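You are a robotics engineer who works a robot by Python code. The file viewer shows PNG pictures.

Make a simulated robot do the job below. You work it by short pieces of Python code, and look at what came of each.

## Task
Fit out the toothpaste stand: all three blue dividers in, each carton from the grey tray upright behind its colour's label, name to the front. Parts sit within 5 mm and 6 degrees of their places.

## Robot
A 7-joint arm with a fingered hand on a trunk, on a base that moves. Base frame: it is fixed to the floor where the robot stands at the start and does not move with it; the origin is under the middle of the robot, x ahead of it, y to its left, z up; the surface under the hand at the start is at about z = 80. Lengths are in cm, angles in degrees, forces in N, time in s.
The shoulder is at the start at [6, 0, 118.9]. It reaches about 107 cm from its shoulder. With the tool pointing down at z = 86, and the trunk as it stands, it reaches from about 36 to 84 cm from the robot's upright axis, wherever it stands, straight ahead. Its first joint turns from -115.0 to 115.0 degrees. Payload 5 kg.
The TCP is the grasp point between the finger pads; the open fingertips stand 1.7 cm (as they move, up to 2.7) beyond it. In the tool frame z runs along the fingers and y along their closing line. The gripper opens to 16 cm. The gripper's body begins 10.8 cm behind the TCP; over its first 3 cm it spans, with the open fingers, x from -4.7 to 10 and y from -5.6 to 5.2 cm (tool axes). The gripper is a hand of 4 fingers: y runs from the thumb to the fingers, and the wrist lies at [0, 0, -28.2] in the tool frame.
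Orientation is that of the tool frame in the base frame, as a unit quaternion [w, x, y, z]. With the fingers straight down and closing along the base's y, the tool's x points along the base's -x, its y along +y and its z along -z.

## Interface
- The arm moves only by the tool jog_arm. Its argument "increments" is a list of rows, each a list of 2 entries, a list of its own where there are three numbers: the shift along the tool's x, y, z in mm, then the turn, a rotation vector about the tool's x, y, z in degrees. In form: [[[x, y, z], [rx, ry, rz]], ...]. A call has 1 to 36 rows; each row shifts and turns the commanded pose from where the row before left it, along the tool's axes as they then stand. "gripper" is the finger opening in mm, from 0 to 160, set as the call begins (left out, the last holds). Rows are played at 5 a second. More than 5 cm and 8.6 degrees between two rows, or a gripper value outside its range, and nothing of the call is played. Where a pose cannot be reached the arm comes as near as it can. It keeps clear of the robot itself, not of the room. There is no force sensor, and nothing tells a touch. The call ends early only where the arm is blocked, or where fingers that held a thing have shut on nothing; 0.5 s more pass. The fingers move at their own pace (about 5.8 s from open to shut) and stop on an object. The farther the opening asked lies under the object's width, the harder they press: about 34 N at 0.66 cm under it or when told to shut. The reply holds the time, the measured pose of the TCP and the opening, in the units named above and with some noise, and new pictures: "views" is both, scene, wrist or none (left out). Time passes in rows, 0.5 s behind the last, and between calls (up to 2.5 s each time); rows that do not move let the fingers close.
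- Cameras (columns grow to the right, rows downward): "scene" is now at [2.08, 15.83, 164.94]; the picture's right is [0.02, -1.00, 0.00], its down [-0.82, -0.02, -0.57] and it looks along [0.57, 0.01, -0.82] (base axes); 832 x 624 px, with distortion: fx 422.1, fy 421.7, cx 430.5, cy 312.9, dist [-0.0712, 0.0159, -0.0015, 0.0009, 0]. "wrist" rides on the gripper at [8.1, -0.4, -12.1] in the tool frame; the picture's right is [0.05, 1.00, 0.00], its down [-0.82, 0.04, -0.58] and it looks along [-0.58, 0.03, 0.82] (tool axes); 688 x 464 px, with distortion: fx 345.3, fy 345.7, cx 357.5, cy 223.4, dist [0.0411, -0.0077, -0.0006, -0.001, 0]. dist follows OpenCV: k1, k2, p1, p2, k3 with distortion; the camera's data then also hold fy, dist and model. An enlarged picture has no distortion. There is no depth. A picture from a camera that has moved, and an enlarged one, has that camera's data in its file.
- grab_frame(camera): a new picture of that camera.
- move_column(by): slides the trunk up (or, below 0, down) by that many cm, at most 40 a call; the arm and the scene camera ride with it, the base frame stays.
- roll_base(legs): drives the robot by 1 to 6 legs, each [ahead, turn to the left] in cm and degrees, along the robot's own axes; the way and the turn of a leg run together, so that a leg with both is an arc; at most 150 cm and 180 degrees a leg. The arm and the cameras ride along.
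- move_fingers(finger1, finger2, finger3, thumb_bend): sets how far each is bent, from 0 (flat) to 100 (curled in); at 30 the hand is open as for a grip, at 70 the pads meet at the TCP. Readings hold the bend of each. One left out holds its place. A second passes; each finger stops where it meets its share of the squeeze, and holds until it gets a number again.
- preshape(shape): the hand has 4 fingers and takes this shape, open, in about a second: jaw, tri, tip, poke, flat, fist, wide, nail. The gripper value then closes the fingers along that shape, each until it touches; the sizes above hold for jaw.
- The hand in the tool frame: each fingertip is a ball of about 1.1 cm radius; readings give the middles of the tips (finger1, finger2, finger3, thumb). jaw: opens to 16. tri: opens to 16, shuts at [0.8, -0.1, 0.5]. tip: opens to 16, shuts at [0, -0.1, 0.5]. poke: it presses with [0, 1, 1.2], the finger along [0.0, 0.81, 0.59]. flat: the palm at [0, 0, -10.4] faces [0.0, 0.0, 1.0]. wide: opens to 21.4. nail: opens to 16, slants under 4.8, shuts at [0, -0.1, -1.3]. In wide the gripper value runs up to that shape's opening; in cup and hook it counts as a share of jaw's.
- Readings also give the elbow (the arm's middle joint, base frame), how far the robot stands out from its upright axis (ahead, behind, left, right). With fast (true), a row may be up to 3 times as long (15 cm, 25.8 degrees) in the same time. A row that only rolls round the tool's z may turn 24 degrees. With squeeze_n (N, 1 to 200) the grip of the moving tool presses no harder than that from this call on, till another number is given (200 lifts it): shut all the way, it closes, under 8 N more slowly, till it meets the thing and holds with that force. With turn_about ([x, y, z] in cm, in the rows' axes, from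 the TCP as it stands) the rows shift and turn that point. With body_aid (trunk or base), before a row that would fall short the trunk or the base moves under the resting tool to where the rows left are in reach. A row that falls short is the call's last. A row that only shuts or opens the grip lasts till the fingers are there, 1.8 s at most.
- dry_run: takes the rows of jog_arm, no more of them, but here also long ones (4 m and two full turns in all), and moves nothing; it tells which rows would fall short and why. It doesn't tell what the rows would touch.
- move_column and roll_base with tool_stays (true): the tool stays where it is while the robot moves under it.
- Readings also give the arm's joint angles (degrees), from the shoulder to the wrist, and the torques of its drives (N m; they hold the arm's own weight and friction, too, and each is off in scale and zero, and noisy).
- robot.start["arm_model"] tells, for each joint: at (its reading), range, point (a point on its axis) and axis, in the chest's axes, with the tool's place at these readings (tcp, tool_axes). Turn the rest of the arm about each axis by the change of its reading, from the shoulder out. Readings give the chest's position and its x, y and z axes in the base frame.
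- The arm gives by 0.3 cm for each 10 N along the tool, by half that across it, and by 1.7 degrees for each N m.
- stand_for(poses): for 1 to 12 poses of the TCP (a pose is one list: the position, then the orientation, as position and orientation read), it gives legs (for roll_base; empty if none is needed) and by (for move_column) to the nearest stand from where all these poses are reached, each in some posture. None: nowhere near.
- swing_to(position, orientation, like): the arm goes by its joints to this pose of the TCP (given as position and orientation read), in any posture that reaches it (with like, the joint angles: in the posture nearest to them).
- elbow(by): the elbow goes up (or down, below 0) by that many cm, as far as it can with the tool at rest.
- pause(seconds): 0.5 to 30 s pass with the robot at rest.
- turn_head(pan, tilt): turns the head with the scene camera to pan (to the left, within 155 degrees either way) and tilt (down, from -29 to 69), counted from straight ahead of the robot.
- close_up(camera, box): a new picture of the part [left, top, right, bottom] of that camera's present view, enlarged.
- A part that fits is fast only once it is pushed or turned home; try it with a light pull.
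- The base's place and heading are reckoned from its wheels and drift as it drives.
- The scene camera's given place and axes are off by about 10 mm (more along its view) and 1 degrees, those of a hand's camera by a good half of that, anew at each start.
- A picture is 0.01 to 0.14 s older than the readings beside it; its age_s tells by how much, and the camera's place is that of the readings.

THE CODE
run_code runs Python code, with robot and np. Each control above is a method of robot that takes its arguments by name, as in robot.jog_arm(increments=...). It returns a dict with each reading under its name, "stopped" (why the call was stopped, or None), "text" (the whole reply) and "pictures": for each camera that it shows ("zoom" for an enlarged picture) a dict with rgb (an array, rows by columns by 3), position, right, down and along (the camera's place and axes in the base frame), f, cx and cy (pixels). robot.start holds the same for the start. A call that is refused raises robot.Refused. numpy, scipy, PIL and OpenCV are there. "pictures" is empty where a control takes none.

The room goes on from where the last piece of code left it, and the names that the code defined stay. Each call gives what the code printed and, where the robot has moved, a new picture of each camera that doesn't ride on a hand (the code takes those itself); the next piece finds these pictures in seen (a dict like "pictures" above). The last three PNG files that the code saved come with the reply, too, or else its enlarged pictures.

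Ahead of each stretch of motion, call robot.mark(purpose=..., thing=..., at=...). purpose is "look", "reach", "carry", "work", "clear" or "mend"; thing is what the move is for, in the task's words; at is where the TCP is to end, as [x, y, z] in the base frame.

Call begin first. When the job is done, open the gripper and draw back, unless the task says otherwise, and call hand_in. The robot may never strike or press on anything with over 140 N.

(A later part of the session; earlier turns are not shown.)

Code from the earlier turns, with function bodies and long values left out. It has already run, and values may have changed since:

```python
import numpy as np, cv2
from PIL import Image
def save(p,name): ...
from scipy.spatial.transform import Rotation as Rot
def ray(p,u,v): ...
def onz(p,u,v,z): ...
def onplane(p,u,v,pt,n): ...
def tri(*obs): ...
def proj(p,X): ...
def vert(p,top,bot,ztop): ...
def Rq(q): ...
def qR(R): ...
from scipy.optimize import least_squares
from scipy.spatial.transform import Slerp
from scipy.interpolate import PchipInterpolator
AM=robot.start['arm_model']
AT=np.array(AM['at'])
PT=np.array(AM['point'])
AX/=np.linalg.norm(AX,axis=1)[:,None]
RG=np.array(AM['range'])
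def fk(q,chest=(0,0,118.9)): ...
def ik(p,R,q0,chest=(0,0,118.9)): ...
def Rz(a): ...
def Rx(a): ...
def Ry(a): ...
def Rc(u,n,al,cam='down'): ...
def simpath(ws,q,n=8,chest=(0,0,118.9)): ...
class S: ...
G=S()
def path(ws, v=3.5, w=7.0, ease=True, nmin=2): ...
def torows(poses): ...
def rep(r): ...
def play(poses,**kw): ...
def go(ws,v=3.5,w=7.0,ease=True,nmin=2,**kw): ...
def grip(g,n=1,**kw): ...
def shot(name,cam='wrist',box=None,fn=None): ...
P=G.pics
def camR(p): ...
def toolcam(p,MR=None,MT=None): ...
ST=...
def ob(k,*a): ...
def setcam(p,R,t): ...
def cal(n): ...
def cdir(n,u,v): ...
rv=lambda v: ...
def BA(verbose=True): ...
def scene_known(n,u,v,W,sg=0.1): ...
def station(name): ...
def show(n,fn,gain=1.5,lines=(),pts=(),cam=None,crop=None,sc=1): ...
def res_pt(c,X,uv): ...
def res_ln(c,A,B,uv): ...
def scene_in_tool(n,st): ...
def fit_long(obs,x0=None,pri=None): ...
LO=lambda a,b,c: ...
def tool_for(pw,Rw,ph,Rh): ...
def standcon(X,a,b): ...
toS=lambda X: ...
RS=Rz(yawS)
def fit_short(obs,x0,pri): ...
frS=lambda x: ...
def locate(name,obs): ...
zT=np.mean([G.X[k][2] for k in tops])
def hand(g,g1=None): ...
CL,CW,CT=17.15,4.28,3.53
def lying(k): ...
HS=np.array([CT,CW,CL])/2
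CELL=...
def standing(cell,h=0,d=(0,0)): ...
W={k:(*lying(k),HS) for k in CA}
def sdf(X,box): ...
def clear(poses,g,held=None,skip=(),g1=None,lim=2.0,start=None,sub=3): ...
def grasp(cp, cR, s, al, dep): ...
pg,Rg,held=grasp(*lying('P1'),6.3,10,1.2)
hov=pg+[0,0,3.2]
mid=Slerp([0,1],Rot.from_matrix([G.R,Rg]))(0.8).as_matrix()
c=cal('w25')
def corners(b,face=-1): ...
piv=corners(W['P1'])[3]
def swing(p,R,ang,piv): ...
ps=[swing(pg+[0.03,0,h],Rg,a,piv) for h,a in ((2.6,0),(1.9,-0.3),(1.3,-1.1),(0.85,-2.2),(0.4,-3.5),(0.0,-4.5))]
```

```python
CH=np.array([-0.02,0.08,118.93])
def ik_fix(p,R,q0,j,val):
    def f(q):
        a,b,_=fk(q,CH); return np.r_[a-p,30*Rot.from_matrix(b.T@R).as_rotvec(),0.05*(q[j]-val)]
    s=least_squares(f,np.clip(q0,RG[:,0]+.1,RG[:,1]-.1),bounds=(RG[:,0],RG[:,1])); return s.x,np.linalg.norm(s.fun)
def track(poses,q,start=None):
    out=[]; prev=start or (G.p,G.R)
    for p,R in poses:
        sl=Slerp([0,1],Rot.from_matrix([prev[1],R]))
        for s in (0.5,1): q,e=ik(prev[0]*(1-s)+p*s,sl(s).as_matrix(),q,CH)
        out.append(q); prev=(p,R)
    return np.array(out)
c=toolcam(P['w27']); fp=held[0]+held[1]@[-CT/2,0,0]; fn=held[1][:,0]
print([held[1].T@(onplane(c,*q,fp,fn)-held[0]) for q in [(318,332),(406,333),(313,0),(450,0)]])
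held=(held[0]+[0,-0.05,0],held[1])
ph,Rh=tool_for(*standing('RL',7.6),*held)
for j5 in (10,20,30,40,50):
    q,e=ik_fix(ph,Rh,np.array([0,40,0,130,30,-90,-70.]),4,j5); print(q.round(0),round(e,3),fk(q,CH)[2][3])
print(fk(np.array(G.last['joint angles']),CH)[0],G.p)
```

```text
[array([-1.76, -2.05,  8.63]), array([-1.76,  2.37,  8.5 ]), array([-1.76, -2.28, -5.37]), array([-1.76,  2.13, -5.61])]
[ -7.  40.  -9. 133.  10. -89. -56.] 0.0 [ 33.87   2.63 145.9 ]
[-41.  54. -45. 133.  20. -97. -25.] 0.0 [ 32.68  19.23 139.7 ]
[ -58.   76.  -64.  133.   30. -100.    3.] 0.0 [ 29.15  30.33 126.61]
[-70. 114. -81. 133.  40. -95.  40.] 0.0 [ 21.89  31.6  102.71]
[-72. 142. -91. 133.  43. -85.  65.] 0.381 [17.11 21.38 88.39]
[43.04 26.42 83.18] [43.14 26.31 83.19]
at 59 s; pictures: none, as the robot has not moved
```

```python
def jpath(qs,pend=None,Rend=None,v=3.6,w=7.6):
    # poses along a smooth joint-space curve, pinned to the commanded start and the wanted end
    qs=np.array(qs); F=[fk(q,CH) for q in qs]; T=[0]
    for a,b in zip(F[:-1],F[1:]): T.append(T[-1]+max(np.linalg.norm(a[0]-b[0])/v,np.degrees(Rot.from_matrix(a[1].T@b[1]).magnitude())/w))
    f=PchipInterpolator(T,qs); tt=np.linspace(0,T[-1],300); D=[fk(f(t),CH) for t in tt]
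    L=np.r_[0,np.cumsum([max(np.linalg.norm(a[0]-b[0])/v,np.degrees(Rot.from_matrix(a[1].T@b[1]).magnitude())/w) for a,b in zip(D[:-1],D[1:])])]
    n=int(np.ceil(L[-1]+1.5)); wt=np.ones(n); wt[[0,1,-2,-1]]=[0.4,0.8,0.85,0.45]
    e0=G.p-F[0][0]; r0=Rot.from_matrix(G.R@F[0][1].T).as_rotvec(); e1=pend-F[-1][0]; r1=Rot.from_matrix(Rend@F[-1][1].T).as_rotvec()
    out=[]
    for s in np.cumsum(wt)/wt.sum():
        p,R,_=fk(f(np.interp(s*L[-1],L,tt)),CH); U,_,V=np.linalg.svd(R)
        out.append((p+e0*(1-s)+e1*s,Rot.from_rotvec(r0*(1-s)+r1*s).as_matrix()@U@V))
    out[-1]=(pend,Rend); return out
held=(held[0]+[0,0.01,0],held[1]@Rx(-0.95))
ph,Rh=tool_for(*standing('RL',7.6),*held)
q0=np.array(G.last['joint angles']); qa,_=ik(G.p+[0,0,6],G.R,q0,CH)
qb,_=ik_fix(ph,Rh,np.array([0,40,0,130,5,-90,-70.]),4,5)
qm,_=ik_fix(ph+[-7,5.5,1],Slerp([0,1],Rot.from_matrix([G.R,Rh]))(0.78).as_matrix(),qb,4,8)
ps=jpath([q0,qa,qm,qb],ph,Rh); print(len(ps),qa,qm,qb)
print(clear(ps[2:],4.0,held,skip=['P1'],start=ps[1],lim=4))
for (p,R),q in zip(ps,track(ps,q0)): print(p,q.round(0))
print(robot.dry_run(increments=torows(ps))['text'])
```

```text
25 [-34.31  29.98  -5.43 124.08  21.76  29.26 -12.64] [-75.16  45.33 -63.56 141.69   8.   -52.52 -13.34] [ 17.87  41.26  15.85 132.51   5.   -82.52 -72.97]
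{'B1': (0.22, 'carton', 6), 'table': (-0.89, 'carton', 5), 'sF': (-0.38, 'carton', 19), 'sL': (-0.44, 'carton', 19), 'dL': (-0.12, 'carton', 20), 'd1': (0.76, 'carton', 22), 'sB': (1.98, 'carton', 21)}
[43.2  26.48 84.58] [-31.  36.  -2. 123.  27.  23. -16.]
[43.31 26.74 87.37] [-33.  33.  -3. 123.  25.  27. -14.]
[43.18 24.88 88.79] [-35.  30.  -7. 125.  20.  29. -13.]
[43.72 21.59 87.73] [-38.  31. -12. 127.  16.  25. -11.]
[44.77 18.35 86.94] [-42.  32. -16. 128.  13.  21.  -9.]
[46.18 15.18 86.57] [-46.  33. -22. 130.  11.  16.  -8.]
[47.89 12.14 86.73] [-50.  34. -28. 131.   8.  11.  -7.]
[49.83  9.41 87.48] [-55.  36. -34. 133.   7.   5.  -6.]
[51.84  7.23 88.74] [-59.  38. -40. 135.   7.  -1.  -7.]
[53.83  5.63 90.4 ] [-63.  40. -46. 136.   7.  -7.  -7.]
[55.75  4.64 92.37] [-66.  41. -50. 137.   8. -14.  -8.]
[57.53  4.24 94.52] [-69.  43. -54. 138.   8. -20. -10.]
[59.12  4.45 96.76] [-71.  44. -57. 140.   9. -27. -11.]
[60.49  5.25 98.97] [-72.  44. -60. 140.  10. -34. -12.]
[ 61.6    6.64 101.  ] [-73.  44. -61. 141.  10. -40. -14.]
[ 62.42   8.63 102.72] [-74.  44. -62. 142.   9. -47. -15.]
[ 62.92  11.09 103.77] [-74.  44. -62. 142.   9. -54. -15.]
[ 63.02  11.   100.69] [-68.  48. -59. 141.   6. -60. -15.]
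[62.87 10.16 97.29] [-63.  52. -56. 140.   5. -66. -14.]
[62.77  9.35 93.89] [-58.  57. -52. 138.   5. -73. -13.]
[64.4   8.71 93.28] [-51.  61. -49. 136.  11. -85. -14.]
[66.45  7.89 95.98] [-49.  61. -49. 134.  15. -91. -15.]
[68.08  6.82 98.89] [-47.  60. -50. 133.  19. -95. -16.]
[ 69.26   5.77 101.41] [-46.  59. -51. 133.  21. -97. -16.]
[ 69.81   5.17 102.76] [-46.  59. -51. 132.  23. -98. -17.]
every row is in reach
fingertips at the last pose, as now bent (base frame): [[69.1, 8.0, 99.8], [69.6, 8.1, 102.8], [70.1, 8.2, 105.7], [70.8, 2.1, 102.7]]
at 59 s; pictures: scene
```

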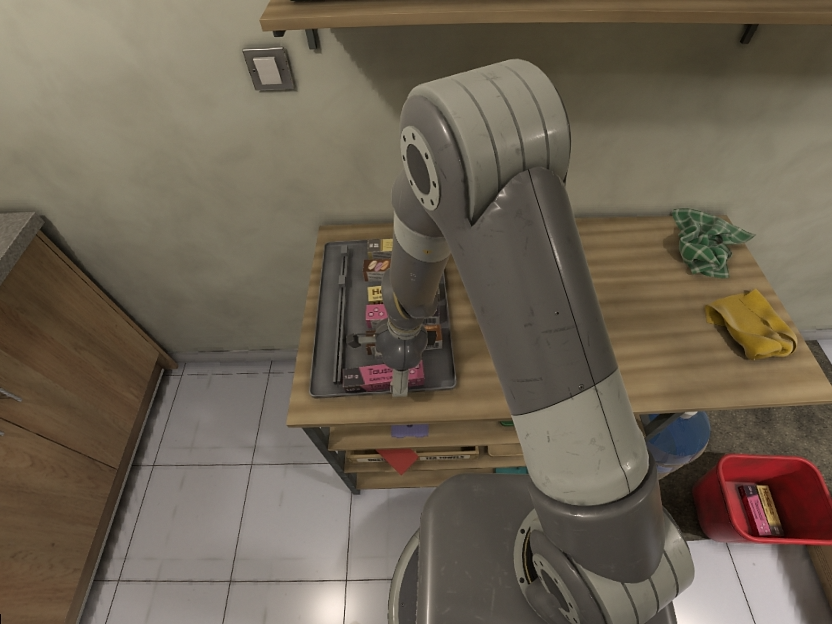

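```python
def hpath(pts,fr,qb,Rend,v=3.6,w=7.6,q0=None):
    # TCP through pts (the last is the end); fr = share of the joint turn done at each; the wrist turns evenly by its joints
    q0=np.array(G.last['joint angles']) if q0 is None else q0
    Pn=np.array([G.p]+[np.array(p,float) for p in pts]); fr=np.r_[0,fr]; ang=np.degrees(Rot.from_matrix(G.R.T@Rend).magnitude())
    T=np.r_[0,np.cumsum(np.maximum(np.linalg.norm(np.diff(Pn,axis=0),axis=1)/v,np.diff(fr)*ang/w))]
    fp=PchipInterpolator(T,Pn); ff=PchipInterpolator(T,fr)
    orth=lambda R:(lambda U,S_,V:U@V)(*np.linalg.svd(R))
    def raw(p,s):
        qn=q0*(1-s)+qb*s
        def g(x): q=qn.copy(); q[[0,1,3]]=x; return fk(q,CH)[0]-p
        return fk(qn,CH)[1]
    r0=Rot.from_matrix(G.R@orth(raw(G.p,0)).T).as_rotvec(); r1=Rot.from_matrix(Rend@orth(raw(Pn[-1],1)).T).as_rotvec()
    def pose(t):
        s=float(ff(t)); return fp(t),Rot.from_rotvec(r0*(1-s)+r1*s).as_matrix()@orth(raw(fp(t),s))
    tt=np.linspace(0,T[-1],200); D=[pose(t) for t in tt]
    L=np.r_[0,np.cumsum([max(np.linalg.norm(a[0]-b[0])/v,np.degrees(Rot.from_matrix(a[1].T@b[1]).magnitude())/w) for a,b in zip(D[:-1],D[1:])])]
    n=int(np.ceil(L[-1]+1.7)); wt=np.ones(n); wt[[0,1,-2,-1]]=[0.35,0.75,0.8,0.4]
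    out=[pose(np.interp(s*L[-1],L,tt)) for s in np.cumsum(wt)/wt.sum()]; out[-1]=(Pn[-1],Rend); return out
for j5 in (10,5):
    qb,_=ik_fix(ph,Rh,np.array([0,40,0,130,5,-90,-70.]),4,j5)
    ps=hpath([G.p+[0,0,5],[53,19,100.5],[64,8.5,104.5],ph],[0.02,0.42,0.85,1],qb,Rh)
    print(len(ps),clear(ps[2:],4.0,held,skip=['P1'],start=ps[1],lim=4))
    for (p,R),q in zip(ps,track(ps,q0)): print(p,q.round(0))
```

```text
20 {'B1': (3.51, 'f3', 0), 'dL': (2.49, 'carton', 17), 'd1': (1.07, 'carton', 17), 'sB': (3.73, 'carton', 17), 'sL': (3.74, 'carton', 17)}
[43.14 26.31 84.4 ] [-31.  36.  -2. 123.  27.  22. -15.]
[43.14 26.31 86.99] [-34.  33.  -4. 125.  25.  24. -14.]
[43.46 26.09 90.4 ] [-38.  27.  -8. 126.  20.  25. -11.]
[44.72 25.2  93.15] [-44.  23. -13. 129.  15.  23.  -8.]
[46.19 24.15 95.1 ] [-49.  20. -18. 130.   9.  19.  -6.]
[47.74 23.03 96.68] [-55.  18. -25. 132.   3.  15.  -3.]
[49.31 21.87 98.02] [-63.  18. -34. 134.  -2.  11.   0.]
[50.88 20.68 99.17] [-72.  19. -43. 135.  -6.   5.   1.]
[ 52.43  19.47 100.16] [-79.  21. -52. 137.  -6.  -1.   1.]
[ 53.89  18.22 101.02] [-83.  23. -58. 139.  -6.  -8.  -1.]
[ 55.3   16.87 101.83] [-85.  26. -62. 141.  -5. -16.  -2.]
[ 56.68  15.43 102.58] [-85.  30. -65. 142.  -4. -25.  -4.]
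[ 58.07  13.94 103.25] [-84.  34. -66. 143.  -2. -34.  -5.]
[ 59.53  12.42 103.8 ] [-80.  38. -66. 144.   1. -44.  -6.]
[ 61.07  10.92 104.21] [-76.  42. -65. 144.   4. -55.  -7.]
[ 62.75   9.46 104.45] [-70.  47. -64. 144.   8. -67.  -7.]
[ 64.62   8.07 104.46] [-64.  52. -62. 142.  13. -77.  -8.]
[ 66.84   6.74 103.91] [-58.  57. -59. 138.  18. -88.  -9.]
[ 68.8    5.69 103.17] [-52.  61. -56. 135.  23. -95. -10.]
[ 69.81   5.17 102.76] [-50.  63. -55. 132.  25. -99. -11.]
20 {'B1': (3.51, 'f3', 0), 'dL': (2.49, 'carton', 17), 'd1': (1.07, 'carton', 17), 'sB': (3.73, 'carton', 17), 'sL': (3.74, 'carton', 17)}
[43.14 26.31 84.41] [-31.  36.  -2. 123.  27.  22. -16.]
[43.14 26.31 87.04] [-33.  33.  -4. 124.  25.  25. -14.]
[43.48 26.07 90.48] [-37.  27.  -7. 126.  21.  26. -13.]
[44.78 25.16 93.24] [-39.  23. -10. 128.  16.  24. -13.]
[46.28 24.08 95.21] [-41.  20. -12. 130.  12.  20. -13.]
[47.86 22.94 96.79] [-43.  17. -15. 131.   8.  16. -14.]
[49.46 21.76 98.13] [-46.  16. -19. 133.   4.  12. -14.]
[51.05 20.55 99.28] [-49.  14. -23. 135.   0.   7. -15.]
[ 52.6   19.33 100.27] [-54.  14. -29. 136.  -2.   1. -16.]
[ 54.07  18.06 101.12] [-58.  15. -35. 138.  -3.  -6. -18.]
[ 55.47  16.69 101.93] [-60.  15. -40. 140.  -2. -14. -22.]
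[ 56.86  15.23 102.67] [-60.  16. -42. 141.  -2. -22. -24.]
[ 58.26  13.74 103.33] [-59.  18. -44. 143.  -2. -31. -26.]
[ 59.71  12.23 103.86] [-57.  21. -45. 143.  -1. -40. -27.]
[ 61.26  10.75 104.25] [-54.  25. -46. 143.  -0. -51. -28.]
[ 62.93   9.31 104.46] [-50.  30. -46. 143.   2. -62. -28.]
[ 64.78   7.96 104.44] [-46.  36. -45. 141.   6. -73. -29.]
[ 66.96   6.67 103.87] [-41.  42. -43. 138.  11. -84. -29.]
[ 68.85   5.67 103.15] [-37.  47. -41. 134.  15. -92. -30.]
[ 69.81   5.17 102.76] [-35.  50. -40. 132.  18. -95. -30.]
at 59 s; pictures: none, as the robot has not moved
```

```python
qb,_=ik_fix(ph,Rh,np.array([20,40,20,130,5,-90,-70.]),2,20)
ps=hpath([G.p+[0,0,5],[57,19,100],[67.5,8.5,104],ph],[0.02,0.42,0.85,1],qb,Rh)
print(len(ps),clear(ps[2:],4.0,held,skip=['P1'],start=ps[1],lim=4)); Q=track(ps,q0); print(Q.max(0),Q.min(0),np.abs(np.diff(Q,axis=0)).max(0),Q[-1])
d=robot.dry_run(increments=torows(ps))['text']; print(d)
if d.startswith('every'):
    robot.mark(purpose='carry',thing='pink Taussol carton',at=ph.tolist())
    r=play(ps); del W['P1']
    shot('w28',fn='a.png'); station('w28'); shot('s28','scene',[430,170,590,320],fn='b.png')
```

```text
20 {'B1': (3.47, 'f3', 0), 'dL': (2.49, 'carton', 17), 'd1': (1.07, 'carton', 17), 'sB': (3.73, 'carton', 17), 'sL': (3.74, 'carton', 17)}
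[-20.71  43.26  -1.88 136.23  27.18  25.88 -13.45] [-38.58  17.28 -25.67 123.37  -1.9  -91.92 -43.88] [ 2.99  5.21  2.79  1.55  4.34 11.34  2.58] [-20.71  43.26 -24.28 132.5   13.07 -91.92 -43.88]
every row is in reach
fingertips at the last pose, as now bent (base frame): [[69.1, 8.0, 99.8], [69.6, 8.1, 102.8], [70.1, 8.2, 105.7], [70.8, 2.1, 102.7]]
t 63.4 stopped None | pos [69.6, 5.18, 102.88] cmd [ 69.81   5.17 102.76] rot err [-0.13 -0.16 -0.32] gap 3.93
   q [-22.2, 43.5, -25.6, 132.9, 14.0, -92.6, -43.0] tq [0.32, -24.91, -4.04, -3.84, 0.83, -1.42, 0.17]
   tips [[2.93, 2.88, 0.57], [0.01, 2.88, 0.59], [-2.98, 2.99, 0.59], [0.02, -3.21, 0.38]] [61.0, 61.0, 60.0, 60.0]
station w28 cam-derived [-0.19 -0.03  0.01] [-0.11 -0.32 -0.3 ]
at 63 s; pictures: scene, a.png, b.png
```

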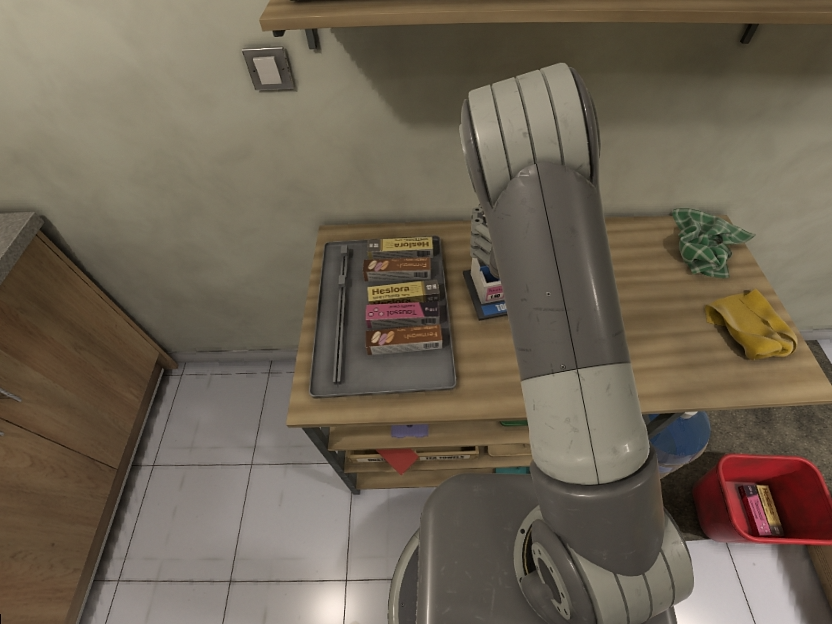

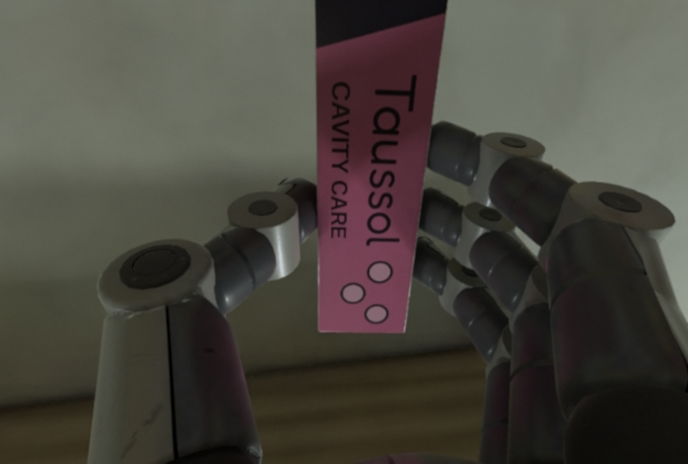

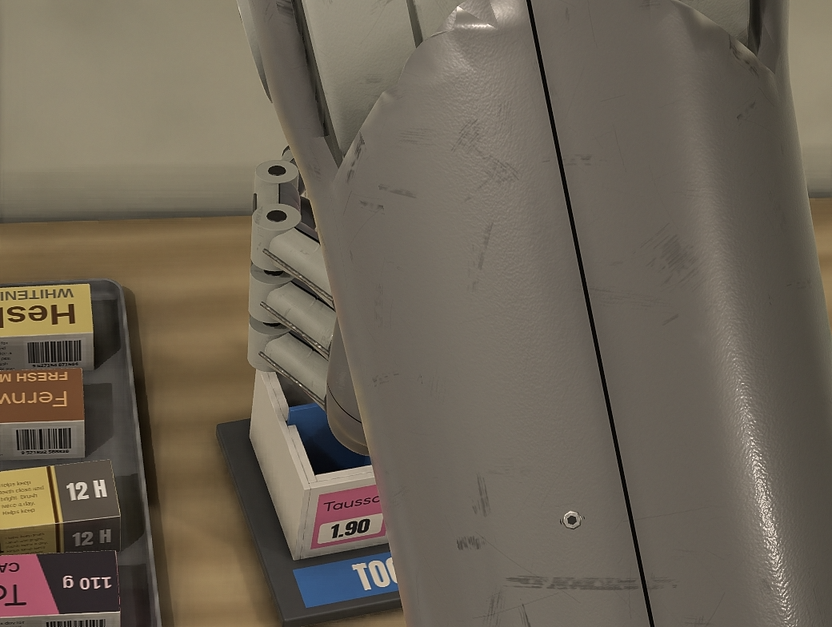

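```python
from scipy.ndimage import map_coordinates, gaussian_filter
def edge_pts(n,c,A,B,hw=12,N=40,minG=3):
    im=gaussian_filter(P[n]['rgb'].astype(float),(1,1,0)); H,Wd=im.shape[:2]
    uv=proj(c,np.linspace(A,B,N+4)[2:-2]); t=uv[-1]-uv[0]; t/=np.linalg.norm(t); nn=np.array([-t[1],t[0]]); ss=np.arange(-hw,hw+.01,0.25); out=[]
    for q in uv:
        if not(hw+3<q[0]<Wd-hw-3 and 4<q[1]<H-4): continue
        pr=0
        for dt in (-2,0,2):
            xy=q+ss[:,None]*nn+dt*t; pr=pr+np.stack([map_coordinates(im[...,k],[xy[:,1],xy[:,0]],order=1,mode='nearest') for k in range(3)],1)/3
        g=np.linalg.norm(pr[8:]-pr[:-8],axis=1)/2; j=g.argmax()
        if g[j]>minG and 0<j<len(g)-1: out.append(q+ss[j+4]*nn)
    return out
EDG=[([-1,-1,1],[-1,-1,-1]),([-1,1,1],[-1,1,-1]),([-1,-1,1],[-1,1,1]),([-1,-1,-1],[-1,1,-1])]
def fit_carton(names,cams,p0,R0,pri,wsig=0.02,w0=None,hws=(16,6),edges=EDG,draw=None):
    x=np.zeros(8); w0=CW if w0 is None else w0
    M=lambda x,m: p0+R0@x[:3]+R0@rv(x[3:6])@(np.array([CT,w0+x[6],CL+x[7]])/2*m)
    for hw in hws:
        O=[(n,c,e,q,ray(c,*q)) for n,c in zip(names,cams) for e in edges for q in edge_pts(n,c,M(x,e[0]),M(x,e[1]),hw,N=40 if e[0][2]!=e[1][2] else 12)]
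        def f(x):
            r=[]
            for n,c,e,q,(o,d) in O:
                nn=np.cross(M(x,e[0])-o,M(x,e[1])-o); r.append(d@nn/np.linalg.norm(nn)*c['f'])
            return np.r_[r,x/np.r_[pri,wsig,0.05]]
        s=least_squares(f,x,loss='cauchy',f_scale=1.5); x=s.x
    print('n',len(O),'med res',np.median(np.abs(s.fun[:-8])).round(2),'d',x,'sd',np.sqrt(np.diag(np.linalg.pinv(s.jac.T@s.jac))))
    if draw:
        ims=[]
        for n,c in zip(names,cams):
            im=show(n,None,1.5,lines=[(M(x,e[0]),M(x,e[1])) for e in edges],cam=c)
            for o in O:
                if o[0]==n: cv2.circle(im,tuple(int(round(v)) for v in o[3]),2,(0,255,0),1)
            ims.append(im)
        Image.fromarray(np.vstack(ims)).save(draw)
    return p0+R0@x[:3],R0@rv(x[3:6]),x
def inhand(st,held,pri=(.3,.3,.3,2,2,2),**k):
    shot(st+'a',box=[240,0,510,180]); shot(st+'b',box=[230,170,500,350]); station(st)
    ns=[st+'a',st+'b']; a,b,x=fit_carton(ns,[toolcam(P[n]) for n in ns],*held,np.array(pri),edges=EDG[:3],draw='a.png',**k); return a,b
for k,n in (('P1','z8'),('B1','z8'),('P2','z8'),('B2','z7'),('Y1','z7')):
    print(k,end=' '); fit_carton([n],[cal(n)],*lying(k),np.array([.001,.3,.3,2,.01,.01]),wsig=0.3,hws=(5,3))
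h2=inhand('w28',held,wsig=0.001)
def where(st,held,cell):
    t,R=ST[st]; c=np.array(CELL[cell])
    b=toS(t+R@(held[0]+held[1]@[0,0,-CL/2]))-c; print('bottom off',b,'tilt',np.degrees(Rot.from_matrix(RS.T@R@held[1]).as_rotvec())); return b
where('w28',held,'RL'); where('w28',h2,'RL');
```

```text
P1 n 101 med res 0.05 d [-0.   -0.   -0.05  0.06  0.   -0.    0.13  0.08] sd [0.   0.   0.01 0.06 0.01 0.01 0.01 0.01]
B1 n 104 med res 0.24 d [-0.    0.02 -0.02 -0.21 -0.   -0.    0.03  0.03] sd [0.   0.01 0.01 0.07 0.01 0.01 0.01 0.02]
P2 n 97 med res 0.21 d [-0.   -0.02 -0.06  0.1   0.    0.    0.13  0.  ] sd [0.   0.01 0.01 0.09 0.01 0.01 0.01 0.02]
B2 n 103 med res 0.28 d [-0.    0.01  0.02  0.06 -0.   -0.    0.01  0.04] sd [0.   0.01 0.01 0.07 0.01 0.01 0.01 0.01]
Y1 n 102 med res 0.13 d [-0.    0.   -0.01 -0.06 -0.    0.    0.11  0.08] sd [0.   0.   0.01 0.06 0.01 0.01 0.01 0.01]
station w28 cam-derived [-0.19 -0.03  0.01] [-0.11 -0.32 -0.3 ]
n 80 med res 0.3 d [-0.12  0.01 -0.25  0.2  -1.16 -0.8   0.   -0.  ] sd [0.02 0.01 0.04 0.04 0.22 0.51 0.   0.05]
bottom off [-0.09 -0.    7.65] tilt [-0.12 -0.14 -0.21]
bottom off [-0.04  0.04  7.41] tilt [ 0.08 -1.3  -1.  ]
at 63 s; pictures: a.png
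```

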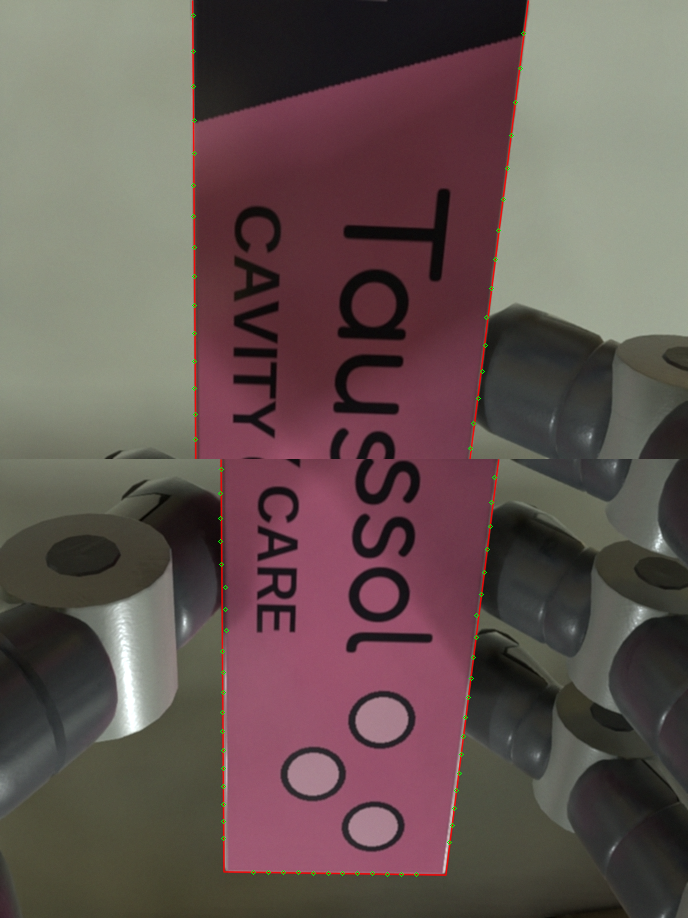

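```python
def cmd_for(cell,h,d,held,st,k=0.7):
    t,R=ST[st]; p=P[st]
    a,b=tool_for(*standing(cell,h,d),*held)
    return a-k*(t-p['cp']),Rot.from_rotvec(-k*Rot.from_matrix(R@p['cR'].T).as_rotvec()).as_matrix()@b
def moved(n1,n2,box=(330,60,420,320)):
    A=cv2.cvtColor(P[n1]['rgb'],cv2.COLOR_RGB2GRAY).astype(np.float32); B=cv2.cvtColor(P[n2]['rgb'],cv2.COLOR_RGB2GRAY).astype(np.float32); out=[]
    for y0,y1 in ((box[1],(box[1]+box[3])//2),((box[1]+box[3])//2,box[3])):
        a=A[y0:y1,box[0]:box[2]]; b=B[y0:y1,box[0]:box[2]]
        out.append(cv2.phaseCorrelate(a/a.mean(),b/b.mean(),cv2.createHanningWindow(a.shape[::-1],cv2.CV_32F))[0])
    print('shift in hand px',np.array(out).ravel()); return np.abs(out).max()
held=(0.3*held[0]+0.7*h2[0],Slerp([0,1],Rot.from_matrix([held[1],h2[1]]))(0.7).as_matrix())
ps=[cmd_for('RL',h,d,held,'w28') for h,d in ((7.0,(.15,.15)),(6.1,(.17,.15)),(5.3,(.17,.05)),(4.7,(.12,0)),(4.25,(-.03,-.03)),(3.8,(-.03,-.03)),(3.2,(-.03,-.03)))]
robot.mark(purpose='carry',thing='pink Taussol carton',at=cmd_for('RL',0,(0,0),held,'w28')[0].tolist())
r=play(ps); shot('w29',fn='a.png'); station('w29'); moved('w28','w29'); where('w29',held,'RL'); shot('s29','scene',[440,200,560,320],fn='b.png');
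```

```text
t 65.2 stopped None | pos [69.85, 5.15, 98.46] cmd [69.99  5.16 98.51] rot err [ 0.18 -0.12 -0.3 ] gap 3.93
   q [-19.8, 49.7, -23.1, 130.1, 16.2, -96.1, -42.1] tq [-0.41, -25.69, -3.62, -2.51, 0.8, -1.36, 0.08]
   tips [[2.93, 2.88, 0.57], [0.01, 2.88, 0.59], [-2.98, 2.99, 0.59], [0.02, -3.21, 0.38]] [61.0, 61.0, 60.0, 60.0]
station w29 cam-derived [-0.25 -0.07  0.04] [ 0.14 -0.06 -0.43]
shift in hand px [-0.07  0.18 -0.06  0.5 ]
bottom off [-0.06 -0.01  3.15] tilt [ 0.17  0.01 -0.1 ]
at 65 s; pictures: scene, a.png, b.png
```

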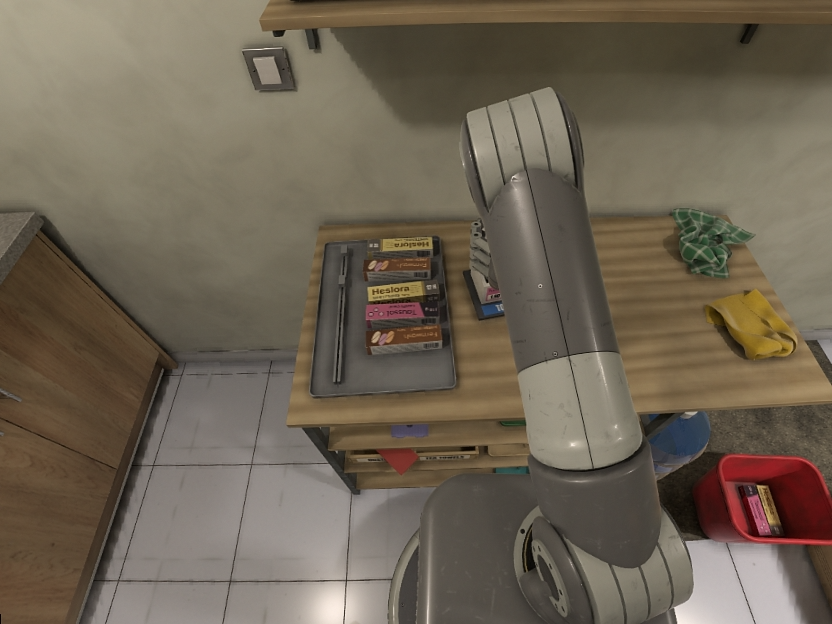

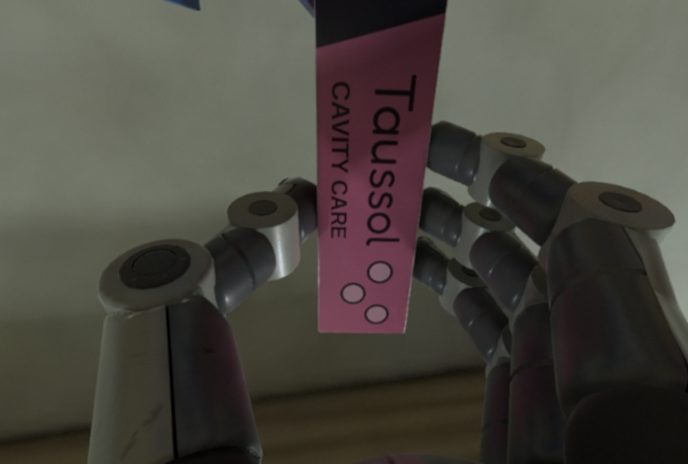

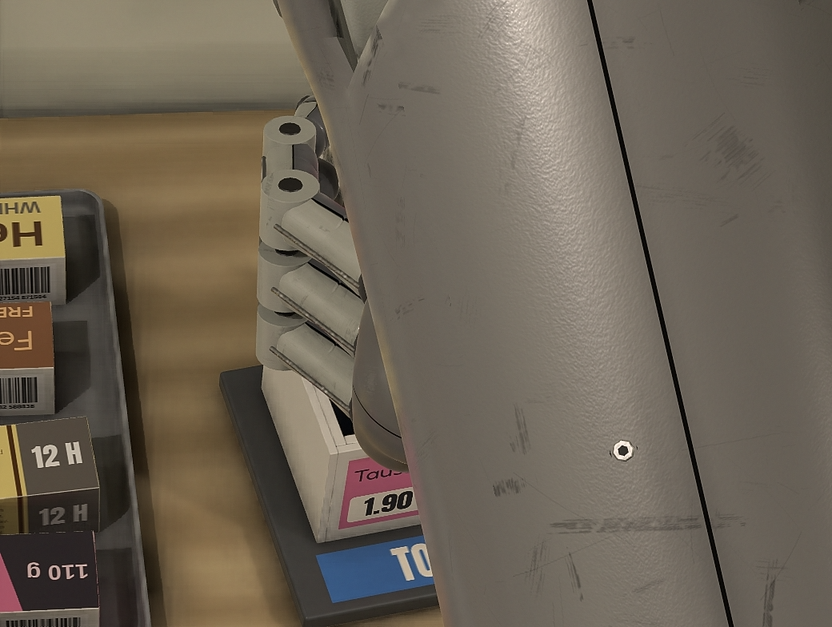

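```python
r=go([(G.p+RS@[0.02,0,-3.25],None)],v=0.9)
shot('w30',fn='a.png'); station('w30'); moved('w29','w30'); where('w30',held,'RL')
shot('s30','scene',[350,225,460,365],fn='b.png')
for k in ('B1','P2','Y1','B2','Y2'):
    print(k,end=' '); a,b,x=fit_carton(['s30'],[cal('s30')],*W[k][:2],np.array([.001,.5,.5,3,.01,.01]),wsig=0.1,hws=(7,3)); W[k]=(a,b,HS)
show('s30','b.png',1.2,lines=[(corners(W[k])[i],corners(W[k])[(i+1)%4]) for k in ('B1','P2','Y1','B2','Y2') for i in range(4)]);
```

```text
t 66.4 stopped None | pos [70.02, 5.18, 95.5] cmd [70.01  5.17 95.26] rot err [ 0.2  -0.28 -0.3 ] gap 3.93
   q [-18.1, 54.6, -20.7, 127.7, 19.2, -99.6, -41.8] tq [0.34, -23.67, -3.3, -1.29, 0.45, -0.66, 0.17]
   tips [[2.93, 2.88, 0.57], [0.01, 2.88, 0.59], [-2.98, 2.99, 0.59], [0.02, -3.21, 0.38]] [61.0, 61.0, 60.0, 60.0]
station w30 cam-derived [-0.09 -0.15  0.09] [ 0.1  -0.25 -0.51]
shift in hand px [ 0.12  0.87 -0.    0.88]
bottom off [ 0.07 -0.04  0.03] tilt [ 0.14 -0.1  -0.13]
B1 n 104 med res 0.21 d [-0.    0.29  0.03 -0.49 -0.   -0.    0.01  0.01] sd [0.   0.01 0.01 0.09 0.01 0.01 0.01 0.02]
P2 n 102 med res 0.26 d [-0.    0.04 -0.03 -0.01  0.    0.    0.13  0.09] sd [0.   0.01 0.01 0.11 0.01 0.01 0.02 0.02]
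Y1 n 104 med res 0.22 d [-0.    0.04 -0.02 -0.09 -0.    0.    0.12  0.08] sd [0.   0.01 0.01 0.11 0.01 0.01 0.02 0.02]
B2 n 88 med res 0.43 d [-0.   -0.04  0.02  0.51  0.   -0.   -0.19  0.02] sd [0.   0.02 0.01 0.16 0.01 0.01 0.03 0.02]
Y2 n 99 med res 0.21 d [-0.   -0.01 -0.08 -0.26  0.    0.    0.09  0.07] sd [0.   0.01 0.01 0.16 0.01 0.01 0.02 0.03]
at 66 s; pictures: scene, a.png, b.png
```

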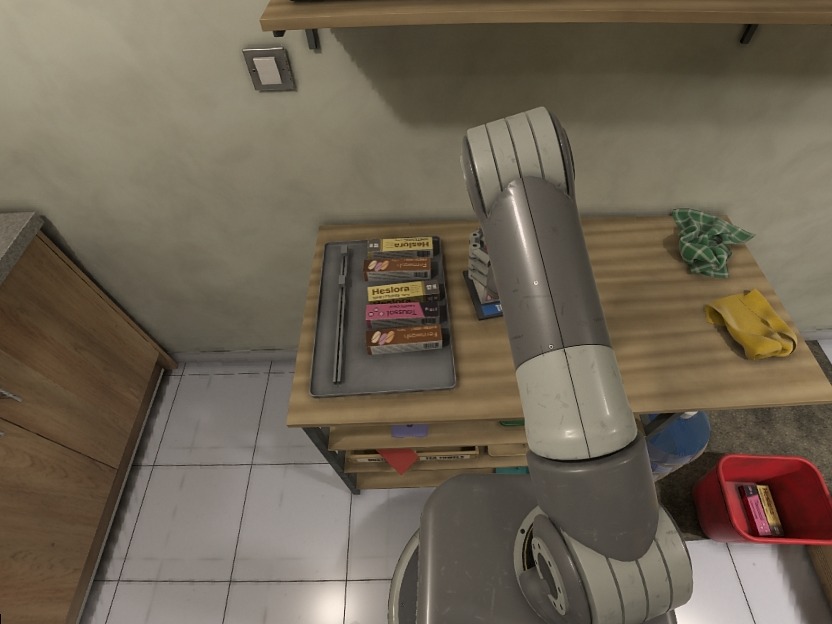

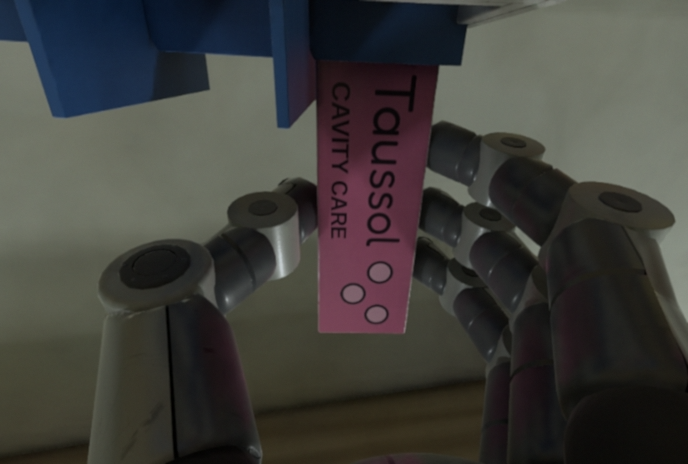

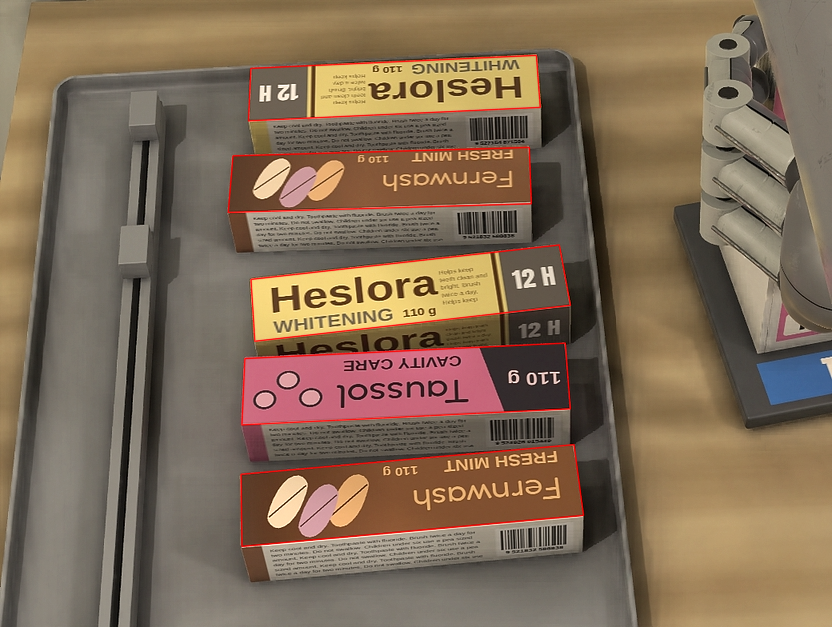

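```python
W['RL']=(*standing('RL'),HS); W['B2']=(*lying('B2'),HS)
_hand=hand
def hand(g,g1=None):
    S_,N=_hand(g,g1); ex=[];nm=[]
    for k in ('f1','f2','f3','th'):
        A=S_[N==k]; d=A[-1,:3]-A[0,:3]; d/=np.linalg.norm(d); o=np.array([0,-d[2],d[1]])*(1 if k!='th' else -1)
        ex.append(np.r_[A[0,:3]+o*(A[0,3]-0.35)+0.2*d,0.65]); nm.append(k+'nail')
    return np.vstack([S_,ex]),np.r_[N,nm]
def off(pose,cR,dy,dz=0): return pose[0]+cR[:,1]*dy+[0,0,dz],pose[1]
cp,cR,_=W['B1']
for dep in (-0.8,-0.6,-0.45,-0.3):
    g0=grasp(cp,cR,6.0,0,dep)
    print(dep,[(dy,{k:v[:2] for k,v in clear([off(g0,cR,dy)],5.4,start=off(g0,cR,dy),sub=1,lim=1).items()}) for dy in (-0.5,-0.7,-0.9)])
g1=grasp(cp,cR,6.0,9,1.25)
for dy in (-1.5,-2,-2.5): print(dy,clear([off(g1,cR,dy)],4.8,start=off(g1,cR,dy),sub=1,skip=['B1']))
g0=grasp(cp,cR,6.0,0,-0.55); e=off(g0,cR,-0.7)
q0=np.array(G.last['joint angles']); qb,_=ik(e[0],e[1],np.array([-30,40,-5,110,10,35,-20.]),CH)
ps=hpath([G.p-RS[:,0]*5+[0,0,1.5],[56,12,97],e[0]+[0,-0.5,4],e[0]],[0.02,0.45,0.97,1],qb,e[1])
print(len(ps),clear(ps,5.4,lim=3)); Q=track(ps,q0); print(Q.max(0),Q.min(0),np.abs(np.diff(Q,axis=0)).max(0),Q[-1])
```

```text
-0.8 [(-0.5, {'P2': (0.06, 'f3nail'), 'B1': (0.31, 'f1')}), (-0.7, {'P2': (0.22, 'f3nail'), 'B1': (0.15, 'f3')}), (-0.9, {'P2': (0.39, 'f3nail'), 'B1': (0.0, 'f3')})]
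-0.6 [(-0.5, {'P2': (-0.06, 'f3nail'), 'B1': (0.21, 'f1')}), (-0.7, {'P2': (0.12, 'f3nail'), 'B1': (0.03, 'f3')}), (-0.9, {'P2': (0.31, 'f3nail'), 'B1': (-0.13, 'f3')})]
-0.45 [(-0.5, {'P2': (-0.11, 'f3nail'), 'B1': (0.14, 'f3')}), (-0.7, {'P2': (0.08, 'f3nail'), 'B1': (-0.04, 'f1')}), (-0.9, {'P2': (0.28, 'f3nail'), 'B1': (-0.22, 'f1')})]
-0.3 [(-0.5, {'P2': (-0.13, 'f3nail'), 'B1': (0.1, 'f3')}), (-0.7, {'P2': (0.07, 'f3nail'), 'B1': (-0.09, 'f1')}), (-0.9, {'P2': (0.27, 'f3nail'), 'B1': (-0.28, 'f1')})]
-1.5 {'P2': (-0.23, 'f3', 0), 'table': (0.7, 'f3', 0)}
-2 {'P2': (0.27, 'f3', 0), 'table': (0.7, 'f3', 0)}
-2.5 {'P2': (0.74, 'f3m', 0), 'table': (0.7, 'f3', 0)}
20 {'dL': (2.17, 'f1', 0), 'RL': (0.35, 'f3', 1), 'B1': (0.01, 'f1', 19), 'P2': (0.11, 'f3nail', 19), 'table': (2.93, 'th', 19)}
[-16.91  54.17 -13.46 147.    62.74  52.49 -36.86] [ -75.01   21.16  -55.6   109.57   18.6  -103.23  -64.79] [15.46  7.12 16.49  5.96  9.44 15.94  7.77] [-63.98  54.17 -48.05 109.57  44.6   52.49 -39.37]
at 66 s; pictures: none, as the robot has not moved
```

```python
def rod(a,t):
    K=np.array([[0,-a[2],a[1]],[a[2],0,-a[0]],[-a[1],a[0],0]]); return np.eye(3)+np.sin(t)*K+(1-np.cos(t))*K@K
TA=np.array(AM['tool_axes']).T; U,_,V=np.linalg.svd(TA); TA=U@V; TC=np.array(AM['tcp'])
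def fkj(q,chest=CH):
    R=np.eye(3); t=np.zeros(3); pts=np.zeros((7,3)); ax=np.zeros((7,3))
    for i in range(7):
        pts[i]=R@PT[i]+t; ax[i]=R@AX[i]; Ri=rod(AX[i],np.radians(q[i]-AT[i])); t=t+R@(PT[i]-Ri@PT[i]); R=R@Ri
    return R@TC+t+chest,R@TA,pts+chest,ax
def fk(q,chest=CH): return fkj(q,np.array(chest))[:3]
def track(poses,q,start=None,sub=3):
    out=[]; prev=start or (G.p,G.R); q=np.array(q,float)
    for p,R in poses:
        w=Rot.from_matrix(R@prev[1].T).as_rotvec()
        for s in np.linspace(0,1,sub+1)[1:]:
            a,b,pts,ax=fkj(q); J=np.vstack([np.cross(ax,a-pts).T,30*ax.T])
            e=np.r_[prev[0]*(1-s)+p*s-a,30*cv2.Rodrigues(cv2.Rodrigues(w*s)[0]@prev[1]@b.T)[0].ravel()]
            q=q+np.degrees(J.T@np.linalg.solve(J@J.T+0.05*np.eye(6),e))
        out.append(q); prev=(p,R)
    return np.array(out)
from scipy.optimize import minimize
def plan(first,last,end,Rend,g,held=None,skip=(),g1=None,f0=0.02,f1=0.97,margin=2.0,guess=None,j3=-8,fev=120):
    q0=np.array(G.last['joint angles']); guess=np.array(guess,float)
    def make(x):
        qb,_=ik_fix(end,Rend,guess,2,j3+10*x[4])
        return hpath([first,(first+last)/2+4*x[:3],last,end],[f0,float(np.clip(0.5+0.12*x[3],0.2,0.8)),f1,1],qb,Rend)
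    def cost(x):
        ps=make(x); Q=np.vstack([q0,track(ps,q0)]); dq=np.diff(Q,axis=0)
        pl=np.array([G.p]+[p for p,_ in ps]); i0=int(np.argmin(np.linalg.norm(pl-first,axis=1))); i1=int(np.argmin(np.linalg.norm(pl-last,axis=1)))
        c=clear(ps[i0:i1],g,held,skip,g1,lim=margin,start=ps[i0-1],sub=1)
        return np.linalg.norm(dq,axis=1).sum()+2.5*np.linalg.norm(np.diff(pl,axis=0),axis=1).sum()+3*np.abs(dq).max()+2*max(0,Q[:,3].max()-139)**2+0.7*abs(Q[-1,2]-j3)+60*sum(margin-v[0] for v in c.values())
    x0=np.array([0.7,0,0.7,0,0]); s=minimize(cost,x0,method='Nelder-Mead',options=dict(maxfev=fev,initial_simplex=np.vstack([x0,x0+np.eye(5)])))
    ps=make(s.x); Q=np.vstack([q0,track(ps,q0)])
    print('x',s.x,'rows',len(ps),'mid',ps[len(ps)//2][0],'\n qmax',Q.max(0),'qmin',Q.min(0),'\n dq',np.abs(np.diff(Q,axis=0)).max(0),'end',Q[-1])
    print(' clear',clear(ps,g,held,skip,g1,lim=3)); print(' ',robot.dry_run(increments=torows(ps))['text'].split('\n')[0]); return ps
import time; t0=time.time()
g0=grasp(cp,cR,6.0,0,-0.6); e=off(g0,cR,-0.68)
ps=plan(G.p-RS[:,0]*3.8+[0,0,1.5],e[0]+[0,-0.3,3.5],e[0],e[1],5.4,guess=[-30,40,-5,110,10,35,-20.],margin=1.5); print(time.time()-t0)
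for p,R in ps: print(p,R[:,2])
```

```text
x [ 1.2  -0.68  0.18 -0.3   1.08] rows 20 mid [63.37 11.33 93.02] 
 qmax [-17.14  54.6   -3.93 137.35  19.2   34.76   1.06] qmin [ -32.79   28.86  -20.98  109.56   -3.11 -102.06  -41.8 ] 
 dq [3.56 4.29 2.64 4.47 2.68 9.46 3.11] end [-32.57  41.39  -8.   109.56   1.83  34.5    1.06]
 clear {'dL': (2.21, 'f1', 0), 'RL': (0.39, 'f3', 1), 'd1': (1.72, 'thnail', 6), 'sF': (1.76, 'th', 9), 'sL': (1.76, 'th', 9), 'P2': (0.1, 'f3nail', 19), 'B1': (0.05, 'f3', 19), 'table': (2.98, 'th', 19)}
  every row is in reach
10.198784828186035
[68.93  4.86 95.74] [ 0.95  0.25 -0.19]
[66.57  4.28 96.71] [ 0.95  0.24 -0.21]
[65.58  4.57 96.57] [ 0.94  0.22 -0.26]
[65.24  5.18 96.23] [ 0.93  0.2  -0.32]
[65.05  5.88 95.83] [ 0.91  0.18 -0.38]
[64.91  6.65 95.39] [ 0.88  0.17 -0.44]
[64.78  7.47 94.94] [ 0.85  0.16 -0.5 ]
[64.63  8.34 94.47] [ 0.81  0.15 -0.57]
[64.41  9.26 93.98] [ 0.76  0.14 -0.63]
[64.06 10.23 93.48] [ 0.71  0.13 -0.69]
[63.37 11.33 93.02] [ 0.65  0.13 -0.75]
[62.18 12.66 92.65] [ 0.58  0.12 -0.81]
[60.62 14.14 92.31] [ 0.5   0.11 -0.86]
[58.83 15.74 91.96] [ 0.42  0.1  -0.9 ]
[56.89 17.4  91.55] [ 0.33  0.09 -0.94]
[54.94 19.07 91.02] [ 0.24  0.07 -0.97]
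[53.15 20.67 90.24] [ 0.15  0.05 -0.99]
[51.99 21.97 88.88] [ 0.06  0.02 -1.  ]
[51.94 22.36 86.39] [ 0.01  0.   -1.  ]
[51.94 22.43 85.  ] [ 0. -0. -1.]
at 66 s; pictures: scene
```

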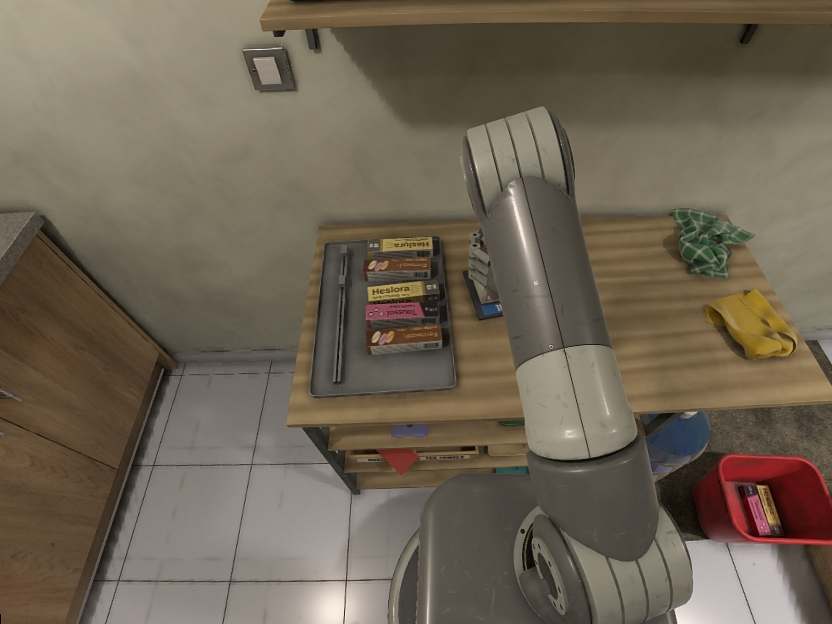

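```python
robot.mark(purpose='clear',thing='pink Taussol carton',at=ps[1][0].tolist())
grip(54); shot('w31'); moved('w30','w31')
robot.mark(purpose='reach',thing='brown Fernwash carton',at=ps[-1][0].tolist())
r=play(ps)
shot('w32'); station('w32')
tl=lambda ks:[(corners(W[k])[i],corners(W[k])[(i+1)%4]) for k in ks for i in range(4)]
show('w32','a.png',1.4,lines=tl(['B1','P2']),sc=1.5); shot('s32','scene',[340,190,570,370],fn='b.png');
```

```text
t 67.6 stopped None | pos [69.99, 5.09, 95.34] cmd [70.01  5.17 95.26] rot err [ 0.1  -0.13 -0.22] gap 5.3
   q [-18.1, 54.7, -20.7, 127.7, 19.1, -99.4, -41.8] tq [-0.32, -26.68, -3.75, -1.45, 0.56, -1.07, 0.11]
   tips [[2.96, 3.83, 0.81], [-0.04, 3.65, 0.64], [-3.06, 3.83, 0.65], [0.01, -3.83, 0.44]] [56.0, 57.0, 56.0, 57.0]
shift in hand px [-0.24  4.81  0.21  4.84]
t 72.1 stopped None | pos [52.09, 22.56, 84.96] cmd [51.94 22.43 85.  ] rot err [-0.15 -0.17 -0.16] gap 5.31
   q [-33.3, 41.5, -8.8, 109.6, 2.6, 34.4, 0.7] tq [0.31, -27.39, -0.88, -5.62, 0.15, -0.06, 0.07]
   tips [[2.96, 3.83, 0.81], [-0.04, 3.65, 0.64], [-3.06, 3.83, 0.65], [0.01, -3.83, 0.44]] [56.0, 57.0, 56.0, 57.0]
station w32 cam-derived [-0.06  0.18 -0.  ] [-0.12 -0.06 -0.09]
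at 72 s; pictures: scene, a.png, b.png
```

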